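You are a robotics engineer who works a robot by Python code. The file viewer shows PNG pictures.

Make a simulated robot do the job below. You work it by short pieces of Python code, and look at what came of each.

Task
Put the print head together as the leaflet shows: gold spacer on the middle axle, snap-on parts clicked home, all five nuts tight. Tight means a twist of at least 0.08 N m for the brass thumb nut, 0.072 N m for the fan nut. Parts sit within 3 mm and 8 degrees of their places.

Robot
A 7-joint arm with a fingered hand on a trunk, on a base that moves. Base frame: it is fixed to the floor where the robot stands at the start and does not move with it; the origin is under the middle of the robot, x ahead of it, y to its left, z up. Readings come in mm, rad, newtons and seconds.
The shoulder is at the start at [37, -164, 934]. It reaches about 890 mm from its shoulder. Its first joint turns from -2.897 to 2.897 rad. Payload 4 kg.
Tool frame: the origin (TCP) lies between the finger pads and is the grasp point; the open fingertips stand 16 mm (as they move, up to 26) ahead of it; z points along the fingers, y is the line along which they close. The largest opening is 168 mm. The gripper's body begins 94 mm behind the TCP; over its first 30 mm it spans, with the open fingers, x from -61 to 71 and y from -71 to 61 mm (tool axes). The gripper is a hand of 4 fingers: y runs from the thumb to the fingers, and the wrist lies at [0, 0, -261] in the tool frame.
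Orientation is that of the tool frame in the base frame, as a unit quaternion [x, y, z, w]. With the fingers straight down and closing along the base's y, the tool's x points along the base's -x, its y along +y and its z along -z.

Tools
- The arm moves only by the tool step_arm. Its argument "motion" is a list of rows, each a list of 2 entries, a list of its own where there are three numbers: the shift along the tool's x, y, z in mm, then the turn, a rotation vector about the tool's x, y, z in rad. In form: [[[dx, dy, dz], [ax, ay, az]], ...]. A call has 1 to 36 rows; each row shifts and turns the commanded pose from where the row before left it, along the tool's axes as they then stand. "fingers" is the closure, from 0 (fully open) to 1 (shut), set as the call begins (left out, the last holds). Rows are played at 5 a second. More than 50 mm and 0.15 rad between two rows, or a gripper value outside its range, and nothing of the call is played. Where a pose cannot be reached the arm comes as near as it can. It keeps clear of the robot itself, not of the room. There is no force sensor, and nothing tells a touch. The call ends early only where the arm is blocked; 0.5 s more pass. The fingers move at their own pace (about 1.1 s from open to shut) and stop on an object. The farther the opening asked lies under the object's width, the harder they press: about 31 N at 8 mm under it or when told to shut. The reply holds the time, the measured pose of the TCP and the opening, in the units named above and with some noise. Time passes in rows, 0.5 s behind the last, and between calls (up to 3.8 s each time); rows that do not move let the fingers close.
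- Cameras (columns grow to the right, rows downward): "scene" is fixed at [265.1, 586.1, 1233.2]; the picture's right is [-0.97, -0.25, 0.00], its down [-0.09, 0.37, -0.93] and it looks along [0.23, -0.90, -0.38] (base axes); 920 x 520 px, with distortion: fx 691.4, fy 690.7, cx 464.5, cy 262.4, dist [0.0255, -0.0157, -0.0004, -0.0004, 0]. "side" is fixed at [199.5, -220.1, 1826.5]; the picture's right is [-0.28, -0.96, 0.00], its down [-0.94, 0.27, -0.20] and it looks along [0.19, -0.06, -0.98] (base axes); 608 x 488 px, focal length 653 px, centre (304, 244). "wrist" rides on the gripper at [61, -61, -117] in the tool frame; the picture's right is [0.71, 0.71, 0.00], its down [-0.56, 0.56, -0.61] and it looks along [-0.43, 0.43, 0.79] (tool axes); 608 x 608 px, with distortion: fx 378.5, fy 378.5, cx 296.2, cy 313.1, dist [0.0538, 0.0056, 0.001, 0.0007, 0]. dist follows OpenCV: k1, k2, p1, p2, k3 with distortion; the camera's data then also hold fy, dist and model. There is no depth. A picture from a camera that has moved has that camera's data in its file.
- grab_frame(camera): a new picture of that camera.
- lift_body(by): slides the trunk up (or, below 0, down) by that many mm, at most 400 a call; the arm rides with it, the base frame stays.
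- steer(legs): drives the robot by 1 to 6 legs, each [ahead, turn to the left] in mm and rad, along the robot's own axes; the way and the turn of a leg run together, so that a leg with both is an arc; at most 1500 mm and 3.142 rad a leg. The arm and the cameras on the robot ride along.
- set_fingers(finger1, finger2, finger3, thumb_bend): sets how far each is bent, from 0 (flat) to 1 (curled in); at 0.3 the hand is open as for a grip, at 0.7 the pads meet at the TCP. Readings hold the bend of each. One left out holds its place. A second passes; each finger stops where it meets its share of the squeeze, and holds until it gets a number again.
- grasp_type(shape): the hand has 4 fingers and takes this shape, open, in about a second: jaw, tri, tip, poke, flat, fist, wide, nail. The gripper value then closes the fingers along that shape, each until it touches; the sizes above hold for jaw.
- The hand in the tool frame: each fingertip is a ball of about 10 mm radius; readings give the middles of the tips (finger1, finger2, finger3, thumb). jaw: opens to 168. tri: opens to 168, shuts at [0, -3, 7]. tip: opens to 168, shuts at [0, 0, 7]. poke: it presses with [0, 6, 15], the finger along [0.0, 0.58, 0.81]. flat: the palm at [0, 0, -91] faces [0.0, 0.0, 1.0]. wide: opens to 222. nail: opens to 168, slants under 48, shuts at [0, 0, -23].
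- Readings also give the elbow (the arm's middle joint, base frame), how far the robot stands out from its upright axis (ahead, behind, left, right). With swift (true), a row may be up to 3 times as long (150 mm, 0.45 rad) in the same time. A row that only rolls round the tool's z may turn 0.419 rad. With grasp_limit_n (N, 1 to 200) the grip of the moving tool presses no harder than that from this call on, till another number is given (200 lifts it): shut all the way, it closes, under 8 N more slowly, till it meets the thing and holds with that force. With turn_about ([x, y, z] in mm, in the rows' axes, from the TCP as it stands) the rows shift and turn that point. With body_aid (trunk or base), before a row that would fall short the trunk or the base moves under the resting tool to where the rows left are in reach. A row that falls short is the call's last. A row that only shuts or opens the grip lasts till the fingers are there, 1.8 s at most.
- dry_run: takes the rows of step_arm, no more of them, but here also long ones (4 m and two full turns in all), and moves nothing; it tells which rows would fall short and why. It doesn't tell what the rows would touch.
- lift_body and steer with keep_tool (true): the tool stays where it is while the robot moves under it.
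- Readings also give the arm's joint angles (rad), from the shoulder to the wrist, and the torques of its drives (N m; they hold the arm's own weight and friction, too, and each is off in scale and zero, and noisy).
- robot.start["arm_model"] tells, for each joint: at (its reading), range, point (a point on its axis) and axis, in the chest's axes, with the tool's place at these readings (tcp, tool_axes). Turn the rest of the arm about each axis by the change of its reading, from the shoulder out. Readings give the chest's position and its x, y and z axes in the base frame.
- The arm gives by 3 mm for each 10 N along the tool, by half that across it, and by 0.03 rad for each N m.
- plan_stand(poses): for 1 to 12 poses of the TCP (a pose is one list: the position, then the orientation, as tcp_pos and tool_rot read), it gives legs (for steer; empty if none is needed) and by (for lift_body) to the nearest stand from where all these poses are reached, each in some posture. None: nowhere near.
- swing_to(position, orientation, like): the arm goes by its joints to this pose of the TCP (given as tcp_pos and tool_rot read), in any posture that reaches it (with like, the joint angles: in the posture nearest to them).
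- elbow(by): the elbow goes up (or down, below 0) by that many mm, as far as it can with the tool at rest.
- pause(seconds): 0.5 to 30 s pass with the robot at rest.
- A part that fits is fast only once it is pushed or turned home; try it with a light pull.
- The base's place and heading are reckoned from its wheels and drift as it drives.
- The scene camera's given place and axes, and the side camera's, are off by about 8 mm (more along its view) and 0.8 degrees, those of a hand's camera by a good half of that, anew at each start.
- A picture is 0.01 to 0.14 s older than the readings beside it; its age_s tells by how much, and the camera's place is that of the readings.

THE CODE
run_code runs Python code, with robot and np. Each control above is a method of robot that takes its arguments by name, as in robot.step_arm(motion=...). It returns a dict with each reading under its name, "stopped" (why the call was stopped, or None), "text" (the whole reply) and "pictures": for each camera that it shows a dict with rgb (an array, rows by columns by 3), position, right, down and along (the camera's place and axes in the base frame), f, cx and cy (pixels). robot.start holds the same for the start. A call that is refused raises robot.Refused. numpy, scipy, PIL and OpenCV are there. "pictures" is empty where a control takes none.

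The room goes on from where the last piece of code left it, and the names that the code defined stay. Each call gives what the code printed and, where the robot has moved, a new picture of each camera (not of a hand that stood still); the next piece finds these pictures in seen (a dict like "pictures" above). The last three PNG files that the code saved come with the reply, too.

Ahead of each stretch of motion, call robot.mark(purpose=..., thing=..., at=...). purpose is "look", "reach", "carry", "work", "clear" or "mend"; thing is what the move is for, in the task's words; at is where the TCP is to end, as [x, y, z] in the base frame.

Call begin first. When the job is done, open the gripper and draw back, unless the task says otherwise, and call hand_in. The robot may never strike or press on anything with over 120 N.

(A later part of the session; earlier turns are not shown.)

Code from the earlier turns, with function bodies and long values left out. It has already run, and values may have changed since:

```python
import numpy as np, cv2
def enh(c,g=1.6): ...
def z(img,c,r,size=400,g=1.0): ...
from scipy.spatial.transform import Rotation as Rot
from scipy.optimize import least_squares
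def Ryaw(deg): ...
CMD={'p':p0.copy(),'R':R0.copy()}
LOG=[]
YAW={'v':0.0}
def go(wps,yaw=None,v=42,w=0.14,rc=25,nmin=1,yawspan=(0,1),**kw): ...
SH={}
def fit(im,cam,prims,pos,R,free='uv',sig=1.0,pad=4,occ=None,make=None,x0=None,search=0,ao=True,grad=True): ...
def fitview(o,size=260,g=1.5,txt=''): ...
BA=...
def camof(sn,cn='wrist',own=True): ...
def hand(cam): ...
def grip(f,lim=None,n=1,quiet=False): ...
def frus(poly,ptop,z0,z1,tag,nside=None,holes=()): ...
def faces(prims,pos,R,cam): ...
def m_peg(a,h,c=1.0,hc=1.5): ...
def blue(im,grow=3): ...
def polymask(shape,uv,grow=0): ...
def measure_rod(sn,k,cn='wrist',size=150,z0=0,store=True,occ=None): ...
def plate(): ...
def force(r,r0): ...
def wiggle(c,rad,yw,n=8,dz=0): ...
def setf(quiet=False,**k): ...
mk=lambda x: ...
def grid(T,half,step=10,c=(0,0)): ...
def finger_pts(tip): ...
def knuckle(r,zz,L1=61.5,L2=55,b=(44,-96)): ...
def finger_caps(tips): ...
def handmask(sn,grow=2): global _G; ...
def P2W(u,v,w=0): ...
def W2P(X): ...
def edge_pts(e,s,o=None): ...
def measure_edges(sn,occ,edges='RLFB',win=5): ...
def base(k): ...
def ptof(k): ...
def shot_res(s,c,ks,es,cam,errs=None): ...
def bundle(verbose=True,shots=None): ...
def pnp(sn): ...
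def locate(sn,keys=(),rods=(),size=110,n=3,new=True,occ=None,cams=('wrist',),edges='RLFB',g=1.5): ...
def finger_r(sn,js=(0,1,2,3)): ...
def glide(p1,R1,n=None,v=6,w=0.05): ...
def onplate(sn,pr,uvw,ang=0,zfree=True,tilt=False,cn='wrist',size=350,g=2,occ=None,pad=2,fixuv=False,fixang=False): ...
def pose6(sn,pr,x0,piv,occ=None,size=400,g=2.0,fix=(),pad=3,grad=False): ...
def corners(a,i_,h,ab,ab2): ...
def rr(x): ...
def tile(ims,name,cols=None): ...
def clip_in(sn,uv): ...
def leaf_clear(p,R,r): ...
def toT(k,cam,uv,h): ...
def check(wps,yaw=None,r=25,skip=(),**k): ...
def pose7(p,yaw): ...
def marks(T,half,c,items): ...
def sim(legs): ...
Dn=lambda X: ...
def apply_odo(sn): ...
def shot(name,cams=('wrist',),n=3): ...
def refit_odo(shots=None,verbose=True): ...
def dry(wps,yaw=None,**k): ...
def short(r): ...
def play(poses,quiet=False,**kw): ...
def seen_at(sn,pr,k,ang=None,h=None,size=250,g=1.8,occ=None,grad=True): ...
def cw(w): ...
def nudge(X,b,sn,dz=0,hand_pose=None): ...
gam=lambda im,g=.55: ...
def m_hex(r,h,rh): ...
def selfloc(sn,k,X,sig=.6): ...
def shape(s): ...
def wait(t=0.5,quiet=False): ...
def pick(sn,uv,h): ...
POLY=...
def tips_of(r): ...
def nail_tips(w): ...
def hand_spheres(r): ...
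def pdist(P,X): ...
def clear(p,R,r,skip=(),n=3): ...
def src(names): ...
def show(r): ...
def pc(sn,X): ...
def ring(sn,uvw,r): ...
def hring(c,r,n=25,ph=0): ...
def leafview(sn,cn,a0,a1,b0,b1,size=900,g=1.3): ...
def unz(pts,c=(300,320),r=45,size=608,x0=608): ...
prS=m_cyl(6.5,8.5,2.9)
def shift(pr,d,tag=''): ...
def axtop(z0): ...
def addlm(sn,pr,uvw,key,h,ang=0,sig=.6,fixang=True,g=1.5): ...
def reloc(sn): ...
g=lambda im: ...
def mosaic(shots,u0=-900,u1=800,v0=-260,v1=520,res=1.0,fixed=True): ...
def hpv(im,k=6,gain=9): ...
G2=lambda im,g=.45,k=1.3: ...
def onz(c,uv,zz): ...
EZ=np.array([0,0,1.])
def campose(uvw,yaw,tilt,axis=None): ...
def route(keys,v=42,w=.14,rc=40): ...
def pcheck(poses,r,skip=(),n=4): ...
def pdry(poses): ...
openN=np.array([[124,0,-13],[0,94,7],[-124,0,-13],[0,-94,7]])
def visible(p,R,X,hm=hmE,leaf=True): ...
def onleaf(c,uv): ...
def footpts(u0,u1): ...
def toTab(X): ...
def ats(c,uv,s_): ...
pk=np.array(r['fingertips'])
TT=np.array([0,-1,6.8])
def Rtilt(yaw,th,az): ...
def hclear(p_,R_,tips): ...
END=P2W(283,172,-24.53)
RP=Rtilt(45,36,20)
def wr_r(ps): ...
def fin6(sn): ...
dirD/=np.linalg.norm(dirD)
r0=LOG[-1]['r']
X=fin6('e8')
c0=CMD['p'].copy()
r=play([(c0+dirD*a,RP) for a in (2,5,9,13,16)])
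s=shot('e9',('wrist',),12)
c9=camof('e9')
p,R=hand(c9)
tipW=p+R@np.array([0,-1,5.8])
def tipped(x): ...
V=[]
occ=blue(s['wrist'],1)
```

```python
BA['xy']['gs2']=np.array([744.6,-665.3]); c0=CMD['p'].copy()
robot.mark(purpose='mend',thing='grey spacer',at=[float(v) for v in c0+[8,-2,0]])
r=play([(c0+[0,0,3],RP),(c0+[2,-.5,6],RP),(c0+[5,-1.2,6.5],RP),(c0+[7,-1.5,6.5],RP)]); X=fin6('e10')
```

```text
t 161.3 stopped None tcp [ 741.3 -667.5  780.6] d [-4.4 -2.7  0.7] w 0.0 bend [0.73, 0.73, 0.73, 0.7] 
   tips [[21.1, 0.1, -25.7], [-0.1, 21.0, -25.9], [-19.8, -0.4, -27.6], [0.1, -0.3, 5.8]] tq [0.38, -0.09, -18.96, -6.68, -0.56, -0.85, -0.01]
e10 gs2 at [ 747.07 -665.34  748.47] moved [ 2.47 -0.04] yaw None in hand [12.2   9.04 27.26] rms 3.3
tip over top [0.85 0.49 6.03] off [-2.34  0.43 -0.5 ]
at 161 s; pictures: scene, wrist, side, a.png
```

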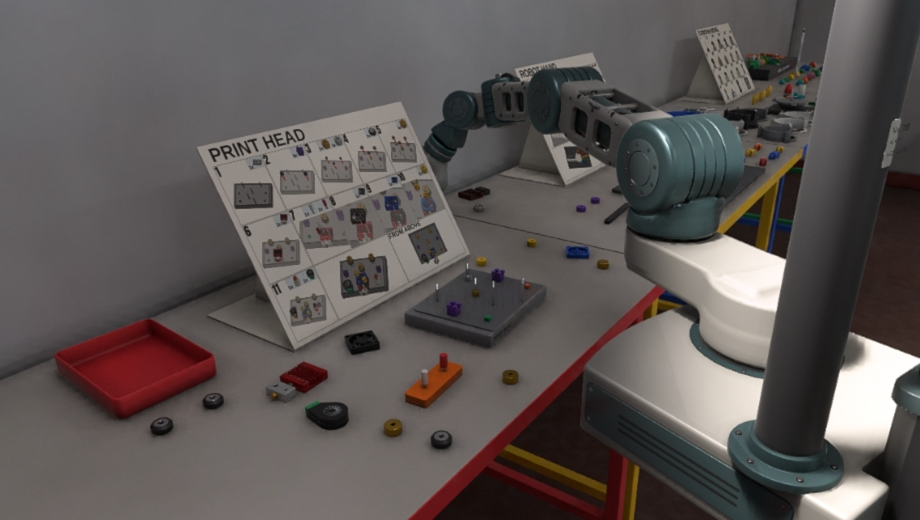

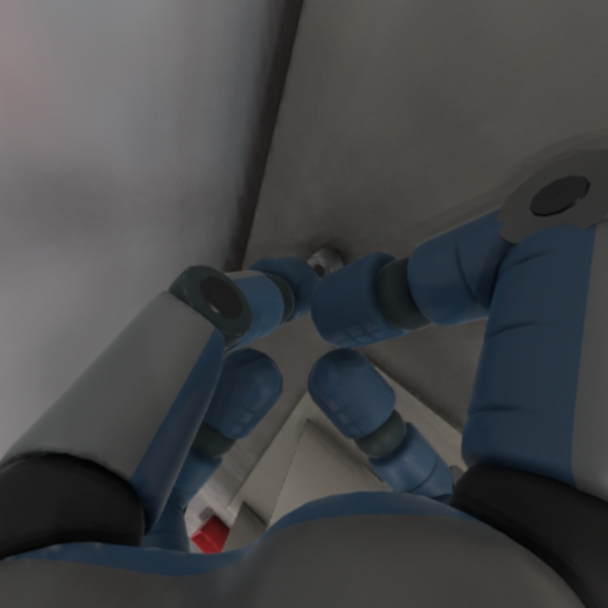

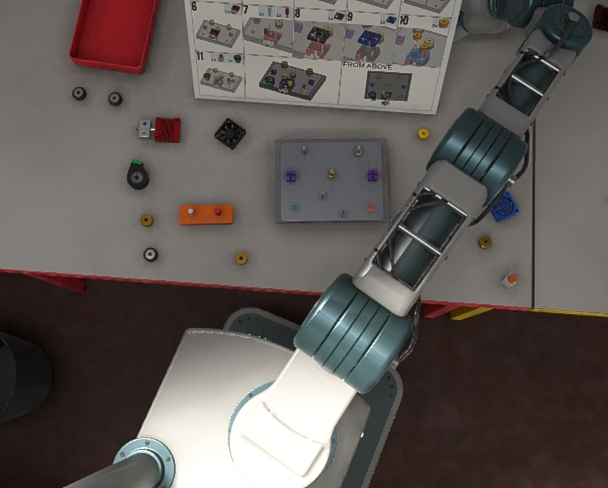

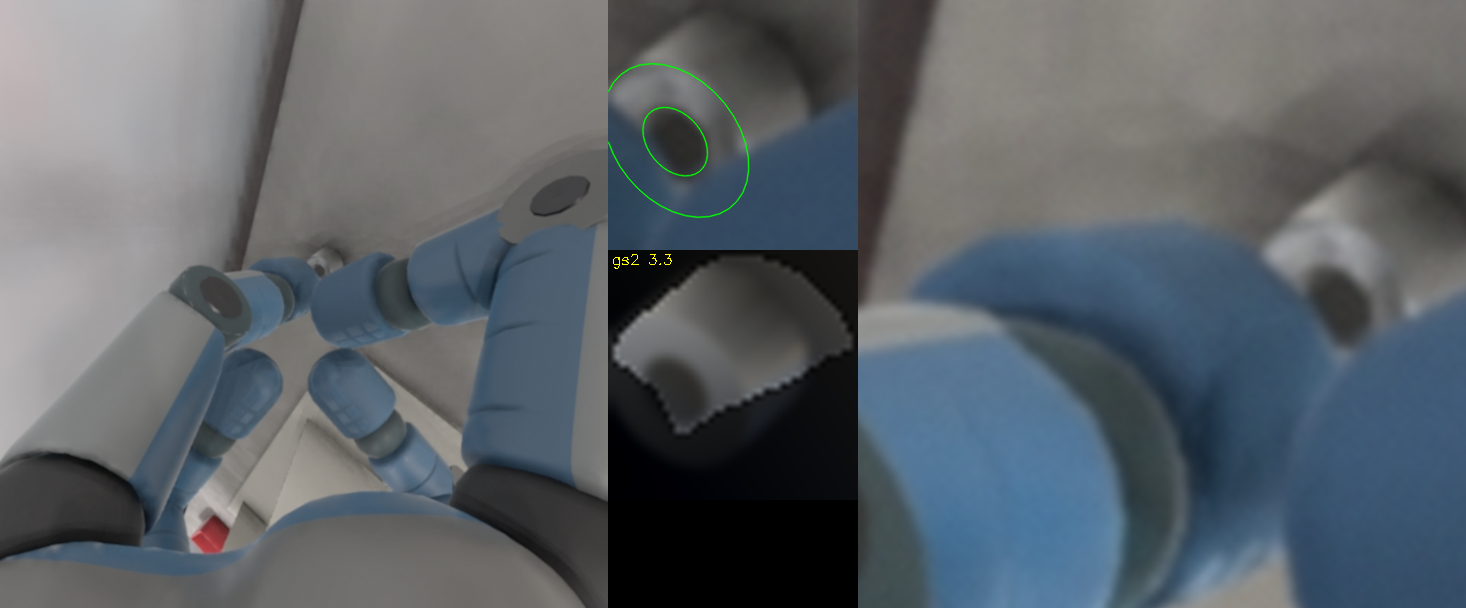

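```python
BA['xy']['gs2']=X[:2].copy(); r0=LOG[-1]['r']; c0=CMD['p'].copy()
robot.mark(purpose='carry',thing='grey spacer',at=[float(v) for v in END+[0,0,26]])
r=play([(c0+[1,-.4,-3],RP),(c0+[1,-.4,-6.5],RP),(c0+[1,-.4,-9.5],RP)]); print(force(r,r0))
s=shot('e11',('wrist',),4); c0=CMD['p'].copy()
r=play([(c0+dirD*a,RP) for a in (2,5,9,14,19,24)]); print(force(r,r0))
X=fin6('e12')
tile([z(SH[k]['wrist'],(305,265),40,600,2.6) for k in ('e8','e11','e12')],'b.png')
```

```text
t 162.4 stopped None tcp [ 743.  -668.3  775.6] d [-3.7 -3.1  5.2] w 0.0 bend [0.73, 0.73, 0.73, 0.7] 
   tips [[21.1, 0.1, -25.7], [-0.1, 21.0, -25.9], [-19.8, -0.4, -27.6], [0.7, -1.4, 7.4]] tq [0.61, 0.29, -14.35, -3.96, -0.02, 0.27, -0.02]
[0.34 0.25 7.52]
t 164.4 stopped None tcp [ 719.2 -668.4  775.6] d [-3.5 -2.1  5.2] w 0.0 bend [0.73, 0.73, 0.73, 0.7] 
   tips [[21.1, 0.1, -25.7], [-0.1, 21.0, -25.9], [-19.8, -0.4, -27.6], [-0.1, 0.9, 6.0]] tq [1.35, 0.51, -14.73, -3.82, -0.04, 0.35, -0.02]
[ 2.4  -0.53  6.35]
e12 gs2 at [ 745.91 -666.28  748.47] moved [-1.16 -0.95] yaw None in hand [-2.63 -4.87 35.09] rms 1.5
tip over top [-20.39   0.05   0.36] off [-1.8   0.6   3.29]
at 164 s; pictures: scene, wrist, side, a.png, b.png
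```

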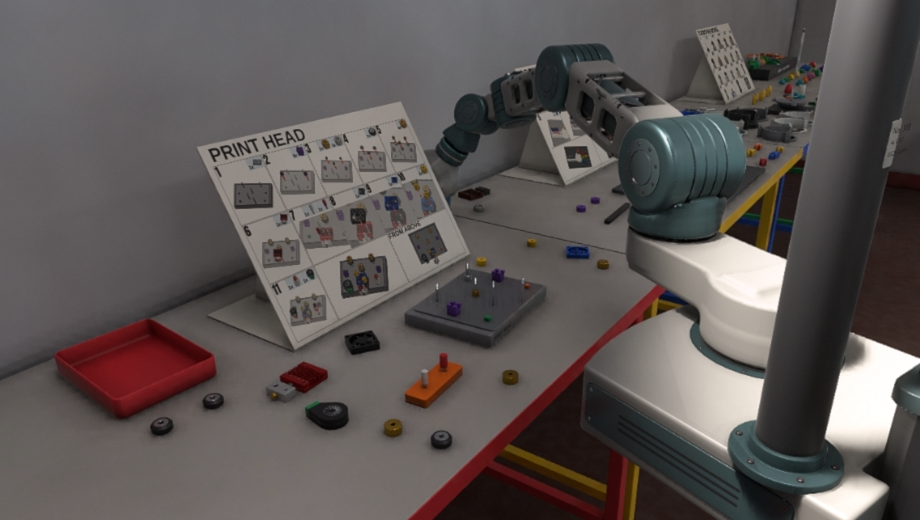

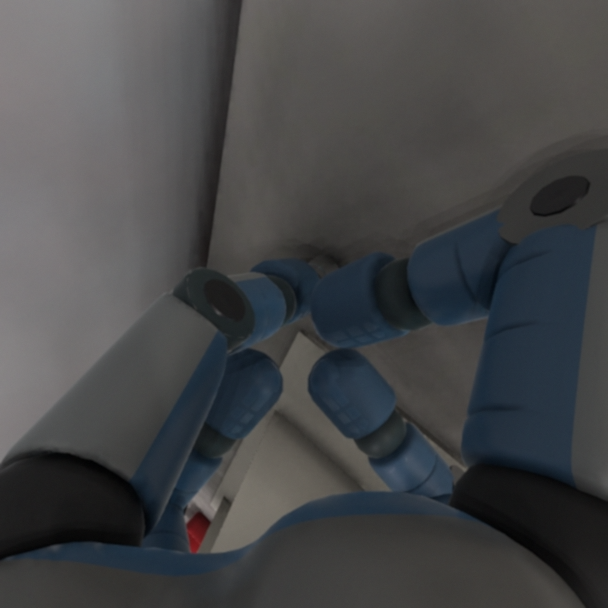

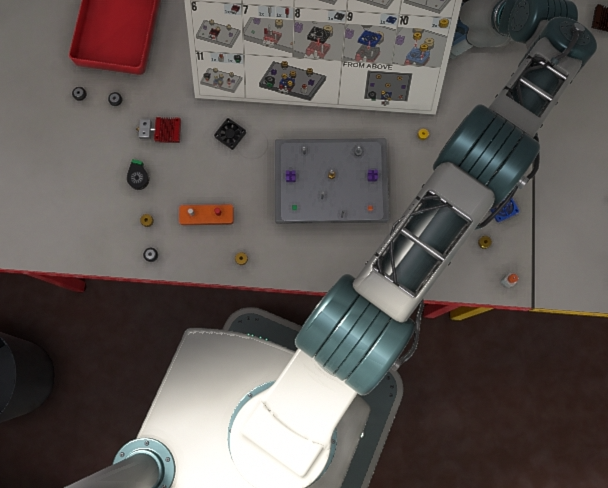

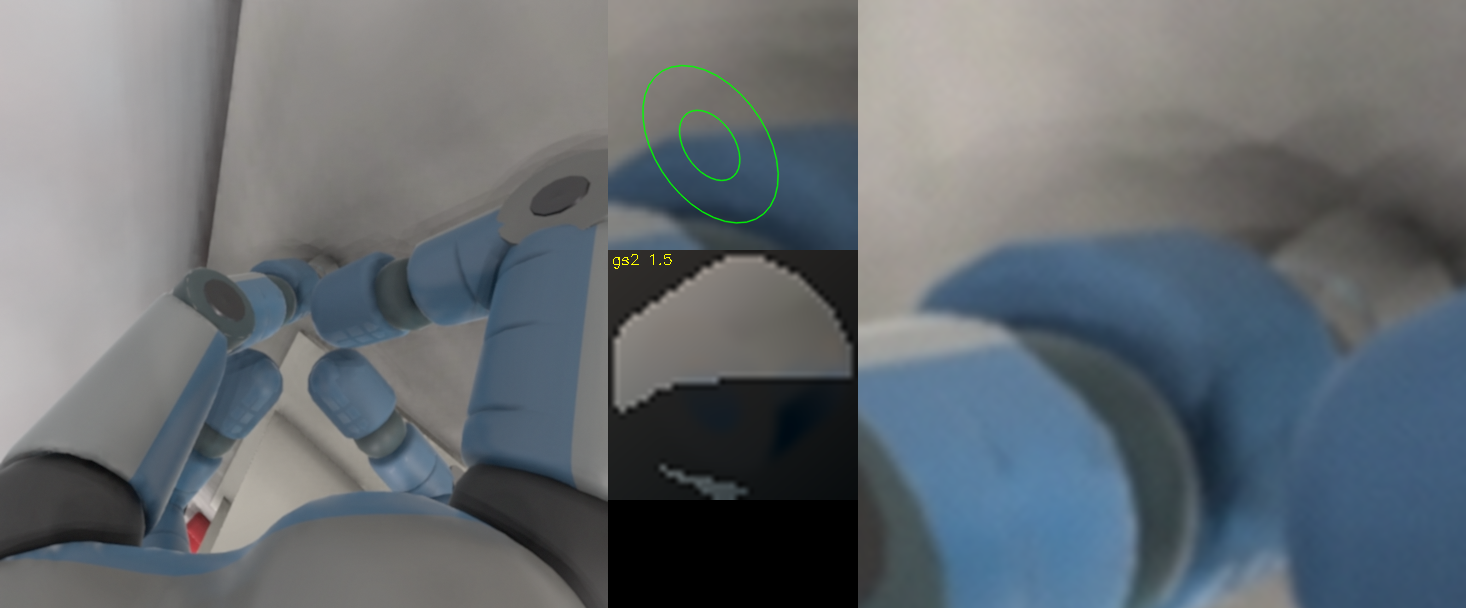

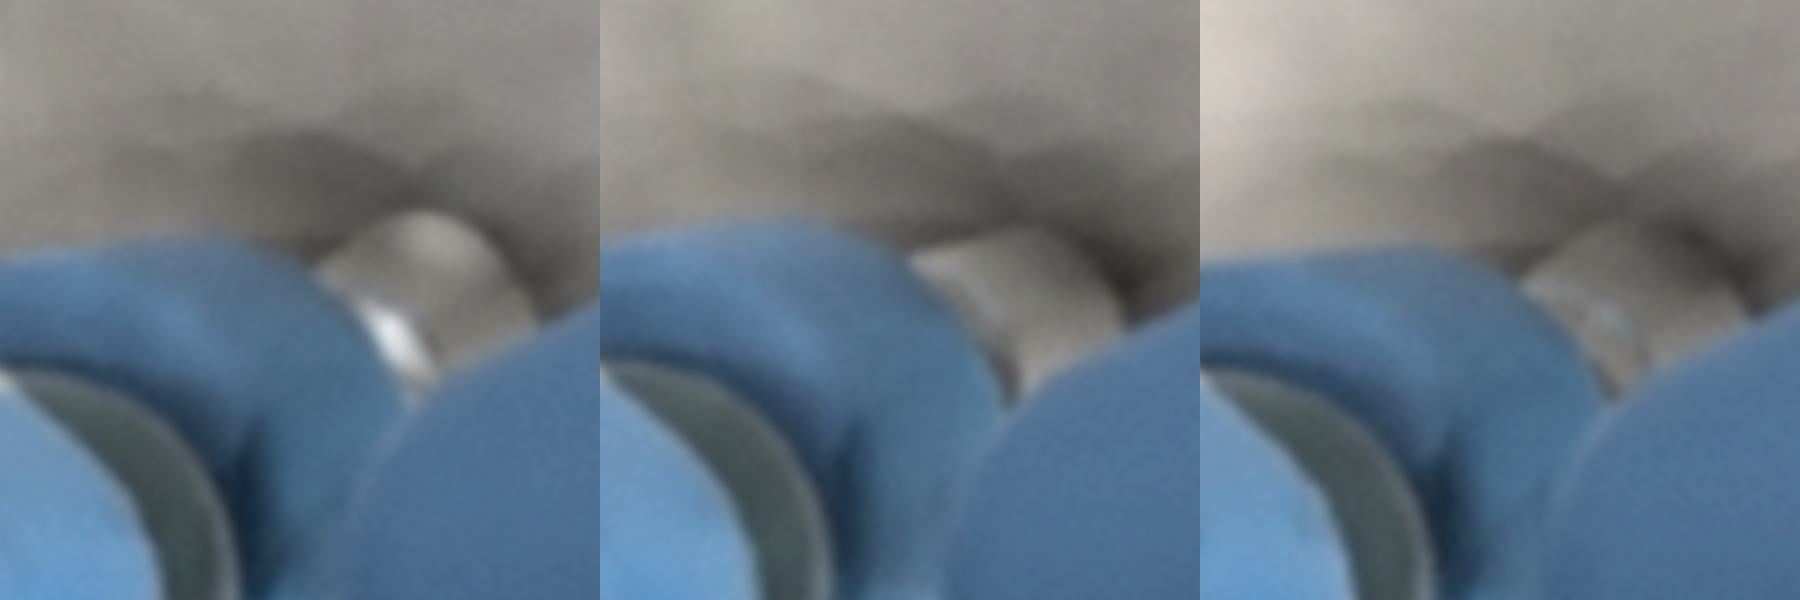

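```python
c0=CMD['p'].copy()
r=play([(c0+dirD*a,RP) for a in (3,8,15,23,31,39,47,54,58,60)])
s=shot('e13',('wrist',),4)
tile([z(SH[k]['wrist'],(305,265),40,600,2.4) for k in ('e12','e13')],'b.png')
```

```text
t 166.9 stopped None tcp [ 660.3 -670.5  775. ] d [-2.5 -1.4  4.6] w 0.0 bend [0.73, 0.73, 0.73, 0.7] 
   tips [[21.1, 0.1, -25.7], [-0.1, 21.0, -25.9], [-19.8, -0.4, -27.6], [0.0, -0.4, 6.6]] tq [2.03, 1.0, -13.26, -2.92, 0.23, 0.5, -0.06]
at 167 s; pictures: scene, wrist, side, b.png
```

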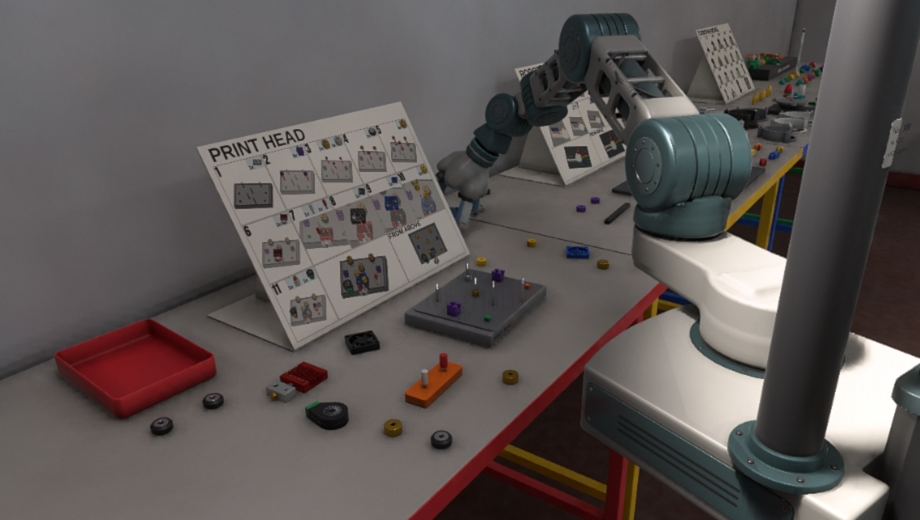

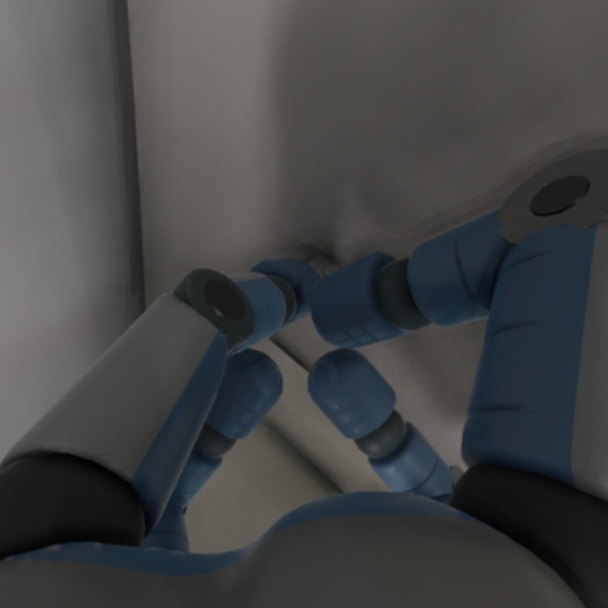

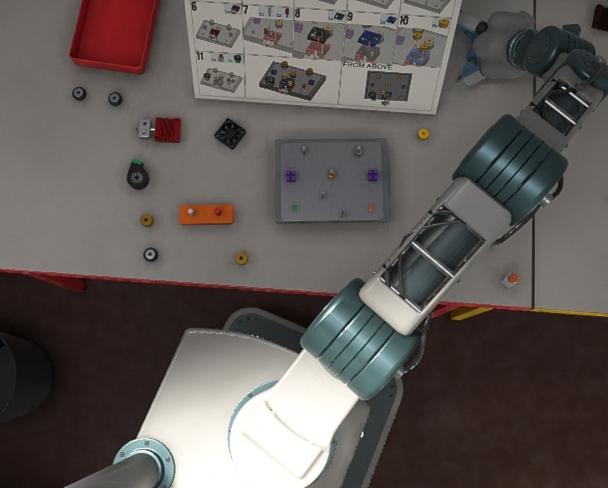

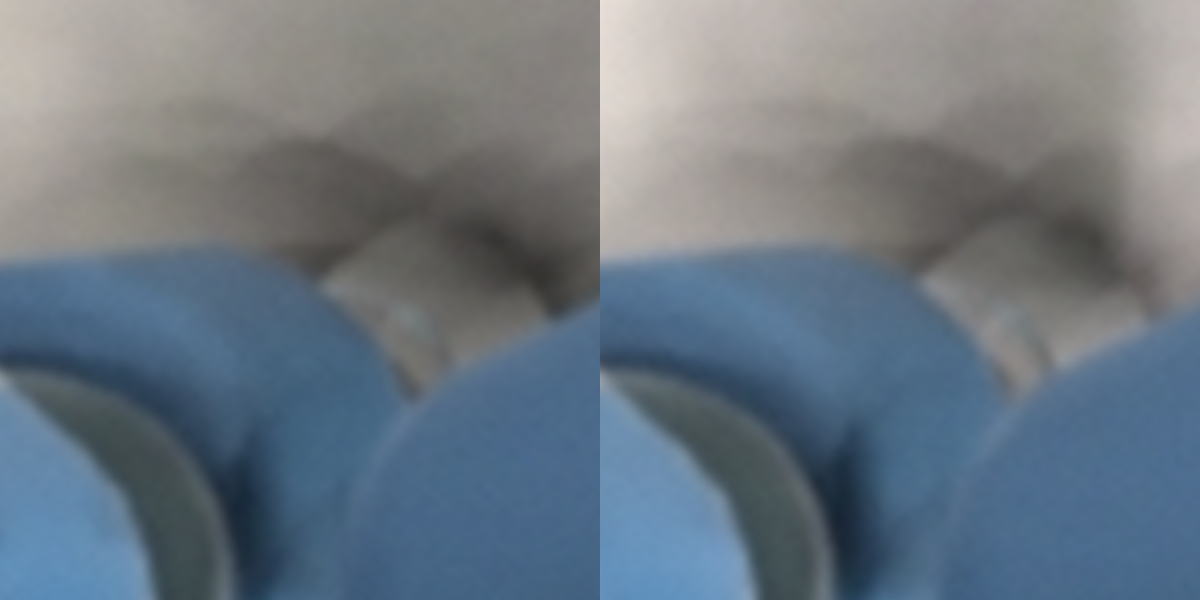

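```python
POLY['oldwheel']=(np.array([P2W(421+13*np.cos(a),229+13*np.sin(a))[:2] for a in np.linspace(0,2*np.pi,9)[:-1]]),10)
POLY['foot']=(np.array([P2W(*q)[:2] for q in ((185.7,117),(198.7,305.3),(-220,338),(-233,152))]),2.5)
print(type(POLY['fan'][0]),POLY['fan'])
for uv in ((283,172),(290,150),(280,140),(300,170)):
    P=P2W(*uv,-24.53); print(uv,round(np.hypot(P[0]-119,P[1]+163)),[(yw,clear(P-Ryaw(yw)@np.array([0,0,-9.3]),Ryaw(yw),nail_tips(25),n=1)[0]) for yw in range(-100,50,15)])
held2=np.array([[113,0,-3],[0,12,-24.4],[-112,0,-3],[0,-12,-24]])
for yw in list(range(-80,-62,3))+list(range(-160,-140,4))+[26,30,34]:
    R=Ryaw(yw); P=P2W(-45,40,22.5)-R@np.array([0,0,-8]); print(' ',yw,clear(P,R,held2,skip=('axL',),n=2),clear(P,R,nail_tips(45),skip=('axL',),n=2))
```

```text
<class 'list'> ([(591, -203), (619, -234), (649, -211), (621, -180)], 10)
(283, 172) 687 [(-100, (3.2, 'leaflet')), (-85, (-10.7, 'leaflet')), (-70, (6.9, 'leaflet')), (-55, (23.0, 'yn1')), (-40, (32.3, 'leaflet')), (-25, (4.8, 'yn2')), (-10, (-8.8, 'yn2')), (5, (13.8, 'leaflet')), (20, (22.0, 'leaflet')), (35, (38.3, 'leaflet'))]
(290, 150) 672 [(-100, (-8.7, 'leaflet')), (-85, (1.5, 'leaflet')), (-70, (5.9, 'oldwheel')), (-55, (30.8, 'oldwheel')), (-40, (24.6, 'yn2')), (-25, (-2.8, 'yn2')), (-10, (-3.2, 'yn2')), (5, (21.0, 'leaflet')), (20, (35.8, 'leaflet')), (35, (43.5, 'leaflet'))]
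(280, 140) 658 [(-100, (-11.4, 'leaflet')), (-85, (-2.7, 'yn1')), (-70, (0.5, 'yn1')), (-55, (32.5, 'yn1')), (-40, (23.6, 'leaflet')), (-25, (9.4, 'yn2')), (-10, (-1.9, 'yn2')), (5, (15.2, 'yn2')), (20, (33.5, 'leaflet')), (35, (31.0, 'leaflet'))]
(300, 170) 695 [(-100, (10.8, 'leaflet')), (-85, (-8.8, 'leaflet')), (-70, (-0.5, 'oldwheel')), (-55, (31.4, 'oldwheel')), (-40, (20.7, 'yn2')), (-25, (-10.7, 'yn2')), (-10, (5.5, 'yn2')), (5, (29.8, 'leaflet')), (20, (39.1, 'leaflet')), (35, (52.4, 'oldwheel'))]
  -80 [(6.8, 'st1'), (16.1, 'axM')] [(6.0, 'st1'), (13.0, 'axM')]
  -77 [(8.3, 'st1'), (14.2, 'axM')] [(7.7, 'st1'), (11.1, 'axM')]
  -74 [(10.3, 'st1'), (12.4, 'axM')] [(9.2, 'axM'), (10.1, 'st1')]
  -71 [(10.8, 'axM'), (12.7, 'st1')] [(7.6, 'axM'), (13.0, 'st1')]
  -68 [(9.6, 'axM'), (15.4, 'st1')] [(6.2, 'axM'), (16.2, 'st1')]
  -65 [(8.6, 'axM'), (18.3, 'st1')] [(5.1, 'axM'), (19.7, 'st1')]
  -160 [(5.4, 'st2'), (8.1, 'plate')] [(0.8, 'st2'), (12.3, 'purpL')]
  -156 [(8.1, 'plate'), (11.1, 'jig')] [(9.5, 'st2'), (11.2, 'purpL')]
  -152 [(8.1, 'plate'), (11.1, 'jig')] [(10.4, 'purpL'), (17.3, 'orange')]
  -148 [(8.1, 'plate'), (11.1, 'jig')] [(9.8, 'purpL'), (15.9, 'orange')]
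  -144 [(8.1, 'plate'), (11.1, 'jig')] [(9.4, 'purpL'), (16.9, 'orange')]
  26 [(8.1, 'plate'), (11.1, 'jig')] [(10.8, 'purpL'), (13.9, 'st2')]
  30 [(8.1, 'plate'), (11.1, 'jig')] [(10.1, 'purpL'), (16.3, 'orange')]
  34 [(8.1, 'plate'), (11.1, 'jig')] [(9.6, 'purpL'), (16.1, 'orange')]
at 167 s; pictures: none, as the robot has not moved
```

```python
c0=CMD['p'].copy()
r=play([(c0+dirD*a,RP) for a in (3,8,16,25,34,43,52,61,69,75,78)])
s=shot('e14',('wrist',),4)
robot.mark(purpose='clear',thing='grey spacer',at=[float(v) for v in CMD['p']+[0,0,16]])
c0=CMD['p'].copy()
r=play([(c0+[1,0,a],RP) for a in (3,8,16)])
BA['xy']['gs2']=(hand(camof('e14'))[0]+hand(camof('e14'))[1]@TT)[:2]
X=fin6('e15')
tile([z(SH[k]['wrist'],(305,265),40,600,2.0) for k in ('e13','e14','e15')],'b.png')
```

```text
t 169.6 stopped None tcp [ 581.6 -675.   775.1] d [-3.3 -2.2  4.7] w 0.0 bend [0.73, 0.73, 0.73, 0.7] 
   tips [[21.1, 0.1, -25.7], [-0.1, 21.0, -25.9], [-19.8, -0.4, -27.6], [0.0, -0.4, 6.6]] tq [1.55, 0.7, -12.04, -3.04, 0.21, 0.4, -0.02]
t 170.7 stopped None tcp [ 581.1 -673.4  787.1] d [-4.8 -0.6  0.7] w 0.0 bend [0.73, 0.73, 0.73, 0.7] 
   tips [[21.1, 0.1, -25.7], [-0.1, 21.0, -25.9], [-19.8, -0.4, -27.6], [0.0, -0.4, 6.6]] tq [0.45, 0.28, -16.03, -5.81, -1.05, -0.67, 0.0]
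e15 gs2 at [ 584.46 -672.52  748.47] moved [-2.77 -0.01] yaw None in hand [15.77 12.   32.12] rms 5.4
tip over top [ 1.83  0.81 12.68] off [-4.14  1.51 -0.34]
at 171 s; pictures: scene, wrist, side, a.png, b.png
```

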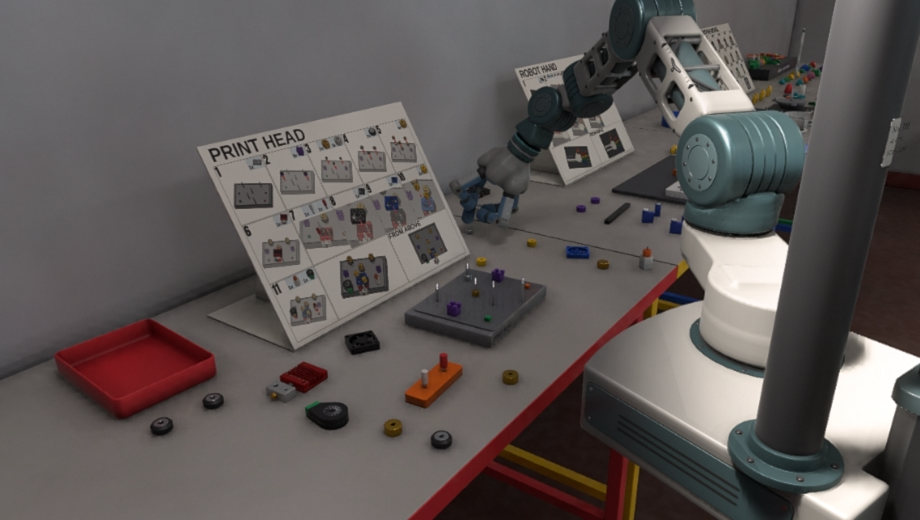

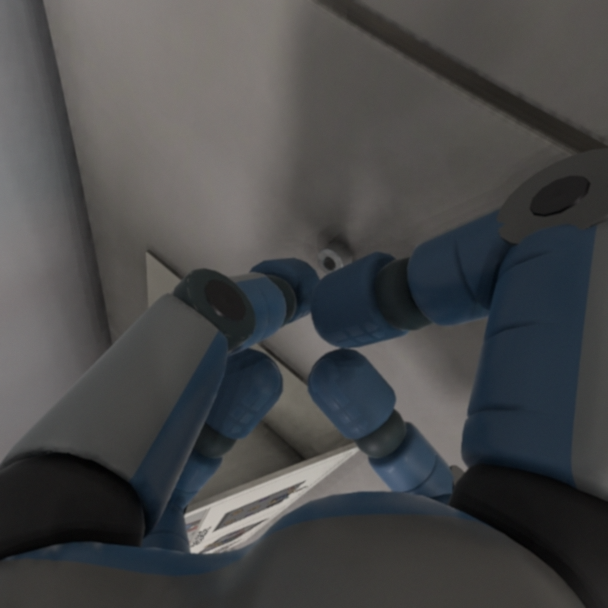

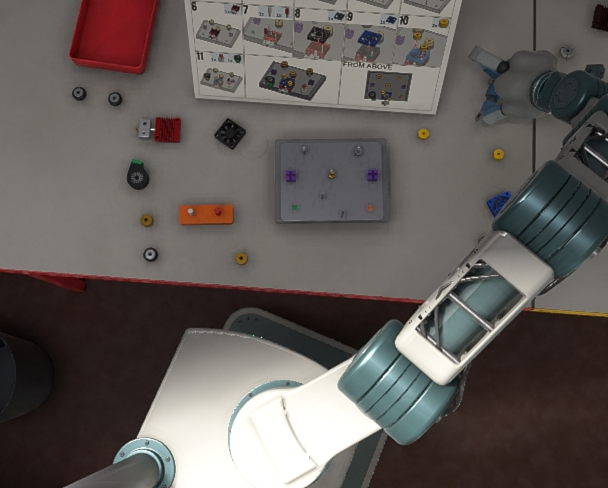

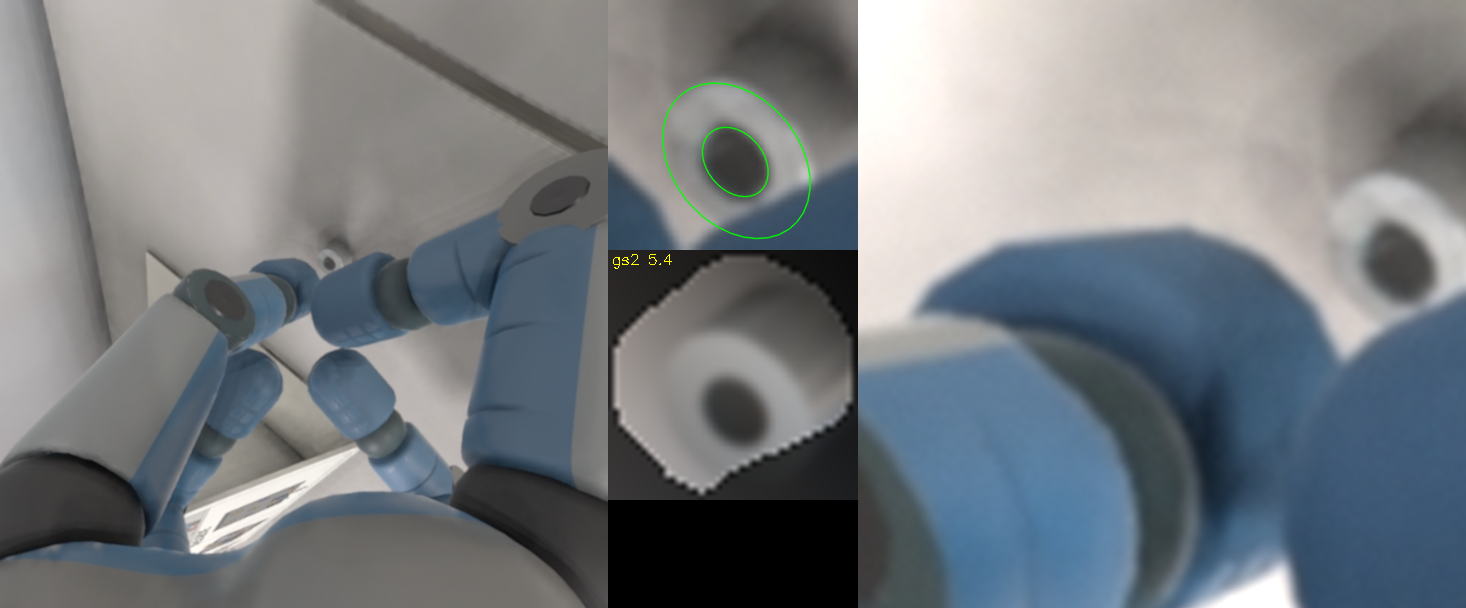

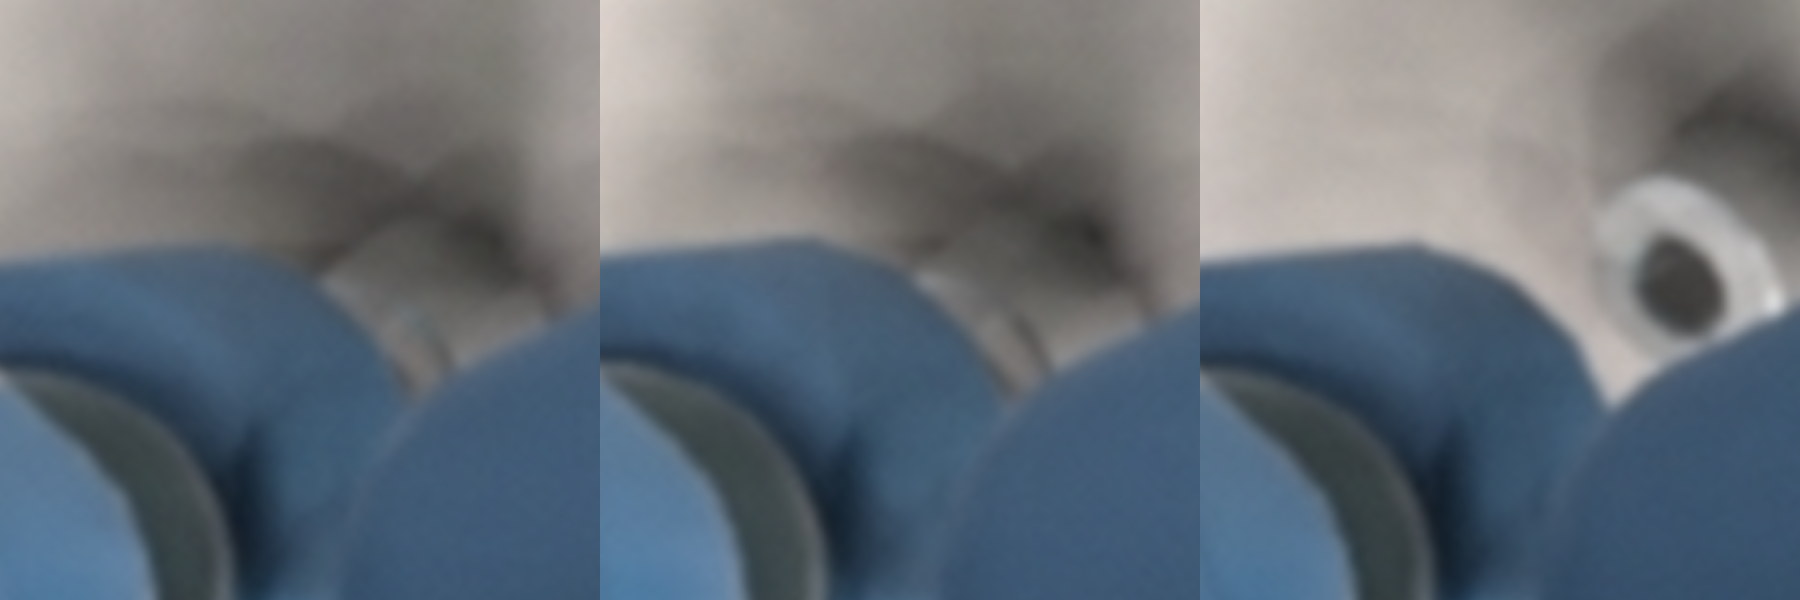

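```python
BA['xy']['gs2']=X[:2].copy(); G=base('gs2'); OFF=np.array([0.0,1.0,-2.5])
robot.mark(purpose='reach',thing='grey spacer',at=[float(G[0]),float(G[1]),float(BA['zt']-9)])
pU=G+[0,0,42]-OFF; ps=route([(pU,Ryaw(36))],w=.12); print(pcheck(ps,pk),clear(pU,Ryaw(36),openN))
t=pdry(ps+[(G+[0,0,12]-OFF,Ryaw(28)),(G+[0,0,-9]-OFF,Ryaw(20))]); print(t); assert 'every row' in t
r=play(ps); YAW['v']=36
r=shape('nail')
tgt=G+[0,0,12]-OFF-Ryaw(19)@np.array([0.0,0,0])
r=go([tgt],19,v=5,yawspan=(.45,1),fingers=cw(25))
s=shot('e16')
X,_,v=seen_at('e16',prS,'gs2')
tile([enh(s['wrist']['rgb'],1.4),v],'a.png')
```

```text
[(28.2, 'leaflet'), (53.6, 'yn2'), (79.5, 'yn1'), (108.4, 'wall')] [(35.1, 'leaflet'), (55.7, 'yn1'), (60.3, 'oldwheel')]
every row is in reach
t 172.7 stopped None tcp [ 579.  -675.4  793.4] d [-5.5 -1.9  0.4] w 0.0 bend [0.73, 0.73, 0.73, 0.7] 
   tips [[21.1, 0.1, -25.7], [-0.1, 21.0, -25.9], [-19.8, -0.4, -27.6], [0.0, -0.4, 6.6]] tq [0.37, -0.48, -18.04, -5.94, 0.11, -0.19, -0.04]
t 173.6 stopped None tcp [ 579.4 -675.3  793.2] d [-5.1 -1.8  0.2] w 167.6 bend [0.09, 0.31, 0.09, 0.3] 
   tips [[119.7, 0.2, -8.8], [0.3, 91.9, 7.4], [-119.2, -0.1, -8.8], [-1.0, -92.3, 8.2]] tq [0.65, 0.02, -18.07, -6.24, 0.1, -0.12, -0.01]
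t 175.7 stopped None tcp [ 580.3 -676.5  762.7] d [-4.2 -3.  -0.3] w 31.4 bend [0.05, 0.69, 0.05, 0.46] 
   tips [[124.6, 0.5, -13.6], [0.2, 27.6, -23.2], [-124.3, 0.2, -11.9], [-0.1, -24.1, -23.3]] tq [0.24, 0.06, -18.16, -6.25, 0.06, -0.04, -0.04]
e16 gs2 at [ 584.4  -673.16  748.47] moved [-0.06 -0.63] yaw None in hand [-3.16 -1.24 14.14] rms 11.0
at 176 s; pictures: scene, wrist, side, a.png
```

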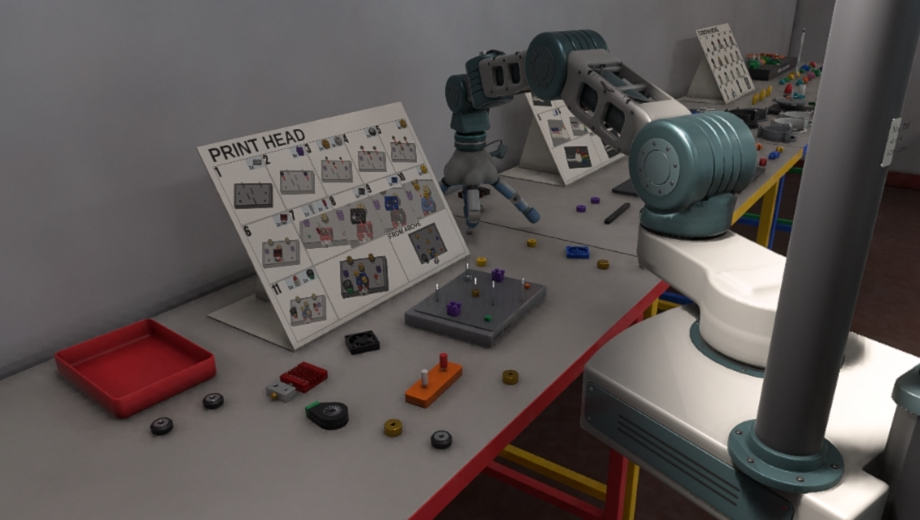

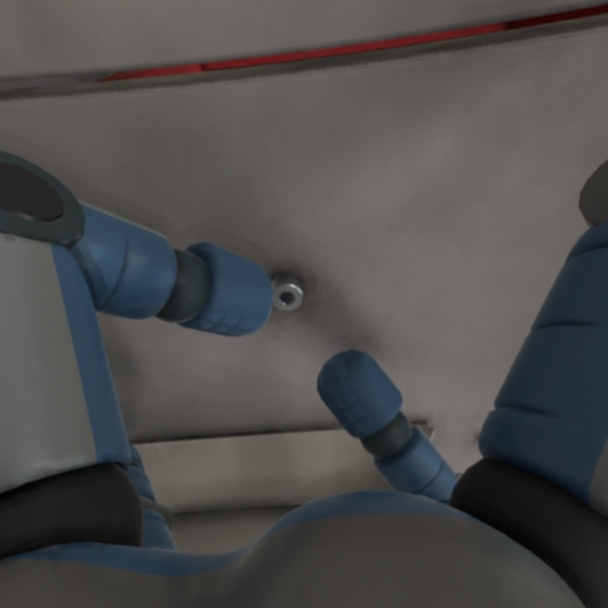

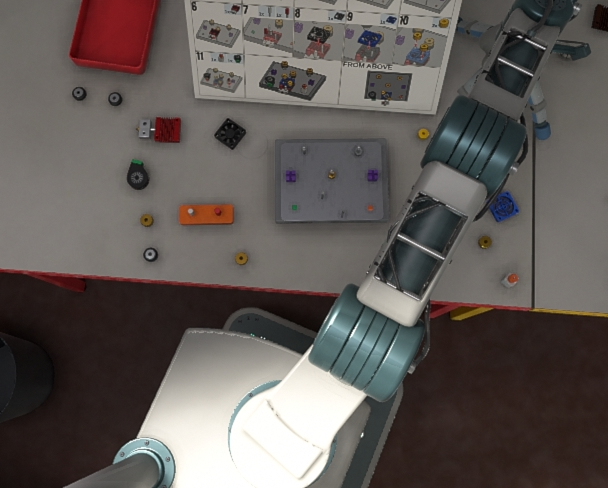

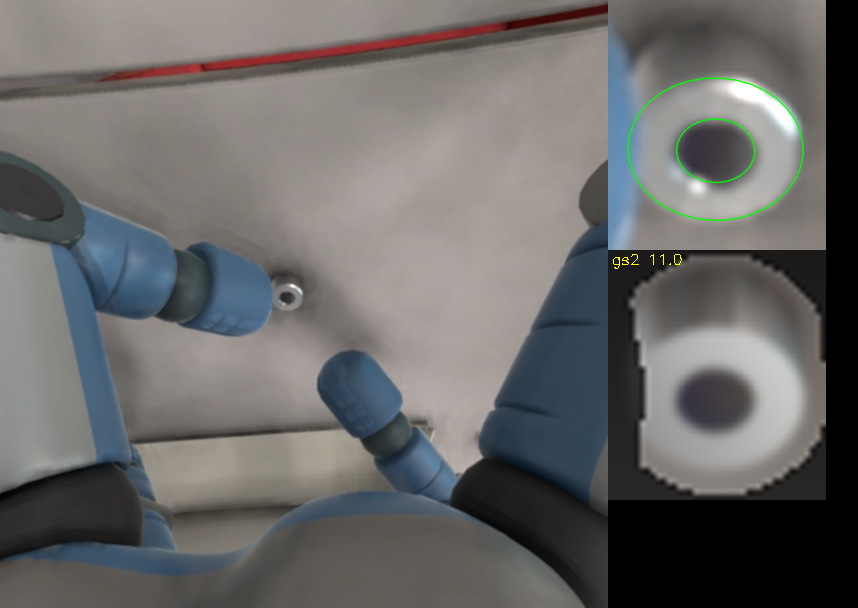

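```python
p,R=hand(camof('e16')); ih=(X-p)@R
r=play(glide(CMD['p']+R@(ih-[0,0.4,3.0]),CMD['R'],n=4))
s=shot('e17'); X,_,v=seen_at('e17',prS,'gs2'); p,R=hand(camof('e17')); ih=(X-p)@R
r0=LOG[-1]['r']; c0=CMD['p'].copy(); d=R@np.array([ih[0],ih[1]-.4,0]); d[2]=0; dz=ih[2]+16.0
r=play([(c0+d*a-[0,0,dz*f],CMD['R']) for a,f in ((.9,.05),(1,.25),(1,.5),(1,.78),(1,1))]); print(force(r,r0))
s=shot('e18'); X2,_,v2=seen_at('e18',prS,'gs2')
tile([enh(s['wrist']['rgb'],1.4),v,v2],'a.png')
```

```text
t 177.0 stopped None tcp [ 583.7 -677.1  754. ] d [-4.2 -3.   2.2] w 24.6 bend [0.03, 0.71, 0.04, 0.48] 
   tips [[124.9, -0.8, -13.9], [0.2, 21.6, -22.7], [-124.1, 0.3, -12.7], [0.1, -22.3, -23.0]] tq [0.51, 0.14, -18.48, -6.13, 0.16, -0.16, -0.02]
e17 gs2 at [ 584.23 -674.26  748.47] moved [-0.23 -1.74] yaw None in hand [-0.12 -0.1   2.66] rms 11.1
t 178.5 stopped None tcp [ 584.3 -677.9  741.5] d [-3.9 -3.4  8.4] w 24.6 bend [0.0, 0.71, 0.0, 0.48] 
   tips [[127.2, 0.1, -14.9], [0.2, 21.6, -22.7], [-127.1, -0.3, -16.5], [0.1, -22.3, -23.0]] tq [1.04, -0.3, -11.55, -2.31, -0.01, -0.09, 0.03]
[ 0.51 -0.35 12.81]
e18 gs2 at [ 584.43 -673.46  748.47] moved [-0.03 -0.94] yaw None in hand [ 0.21  0.64 -7.97] rms 11.3
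at 178 s; pictures: scene, wrist, side, a.png
```

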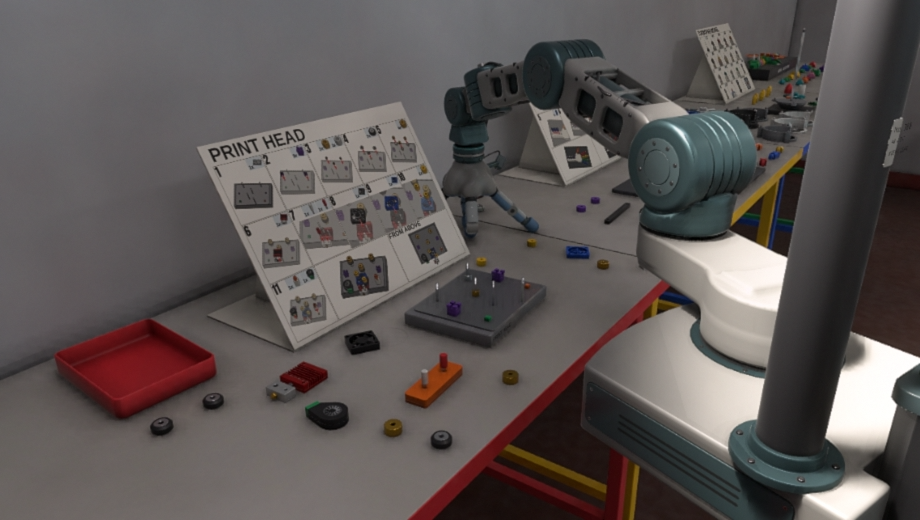

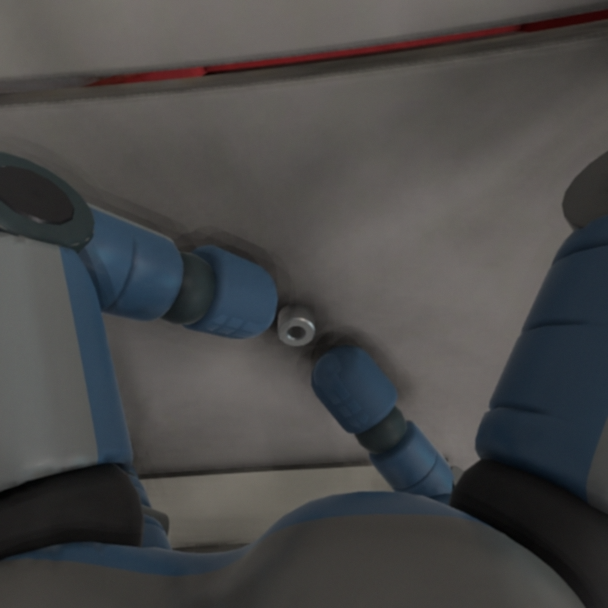

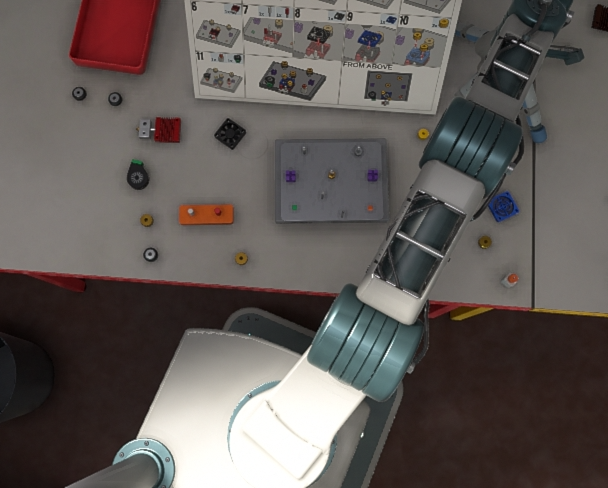

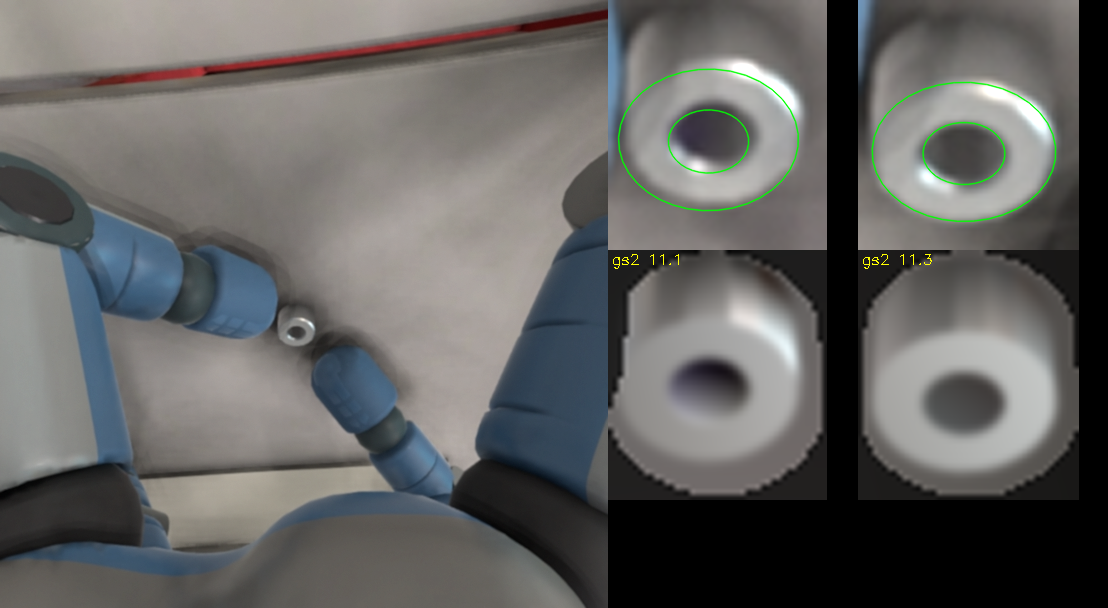

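```python
r=play([(CMD['p']+[0,0,-a],CMD['R']) for a in (2.5,4.8)]); print(force(r,r0))
s=shot('e19'); X2,_,v2=seen_at('e19',prS,'gs2')
r=grip(1.0,5)
s=shot('e20')
robot.mark(purpose='carry',thing='grey spacer',at=[float(v) for v in P2W(-45,40,30)])
r=play([(CMD['p']+[0,0,h],CMD['R']) for h in (5,13,21,29,37)])
s=shot('e21')
tile([z(SH[k]['wrist'],(300,325),45,600,1.8) for k in ('e19','e20','e21')],'a.png')
```

```text
t 179.4 stopped None tcp [ 585.5 -677.1  739.7] d [-2.7 -2.6 11.4] w 24.6 bend [0.0, 0.71, 0.0, 0.48] 
   tips [[128.0, -0.1, -16.5], [0.2, 21.6, -22.7], [-127.1, -0.3, -16.5], [0.1, -22.3, -23.0]] tq [1.0, 0.29, -8.21, -0.65, 0.11, -0.35, -0.05]
[ 0.1   0.65 19.66]
e19 gs2 at [ 584.56 -675.05  748.47] moved [ 0.11 -2.52] yaw None in hand [  0.96   0.04 -10.4 ] rms 10.4
t 180.7 stopped None tcp [ 585.6 -677.3  739.3] d [-2.6 -2.8 11. ] w 7.5 bend [0.0, 0.77, 0.0, 0.56] 
   tips [[128.9, 0.6, -17.9], [-0.5, 13.3, -24.9], [-127.9, -0.6, -16.0], [0.3, -11.2, -25.2]] tq [0.74, 0.19, -8.82, -1.14, 0.18, -0.19, -0.02]
t 182.2 stopped None tcp [ 584.  -677.   766.2] d [-4.2 -2.5  0.9] w 5.8 bend [0.14, 0.77, 0.19, 0.57] 
   tips [[111.8, -0.3, -2.9], [-0.2, 12.2, -23.9], [-106.3, 0.9, 0.0], [0.1, -10.9, -24.4]] tq [0.12, 0.33, -18.01, -6.45, 0.17, -0.03, -0.06]
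at 182 s; pictures: scene, wrist, side, a.png
```

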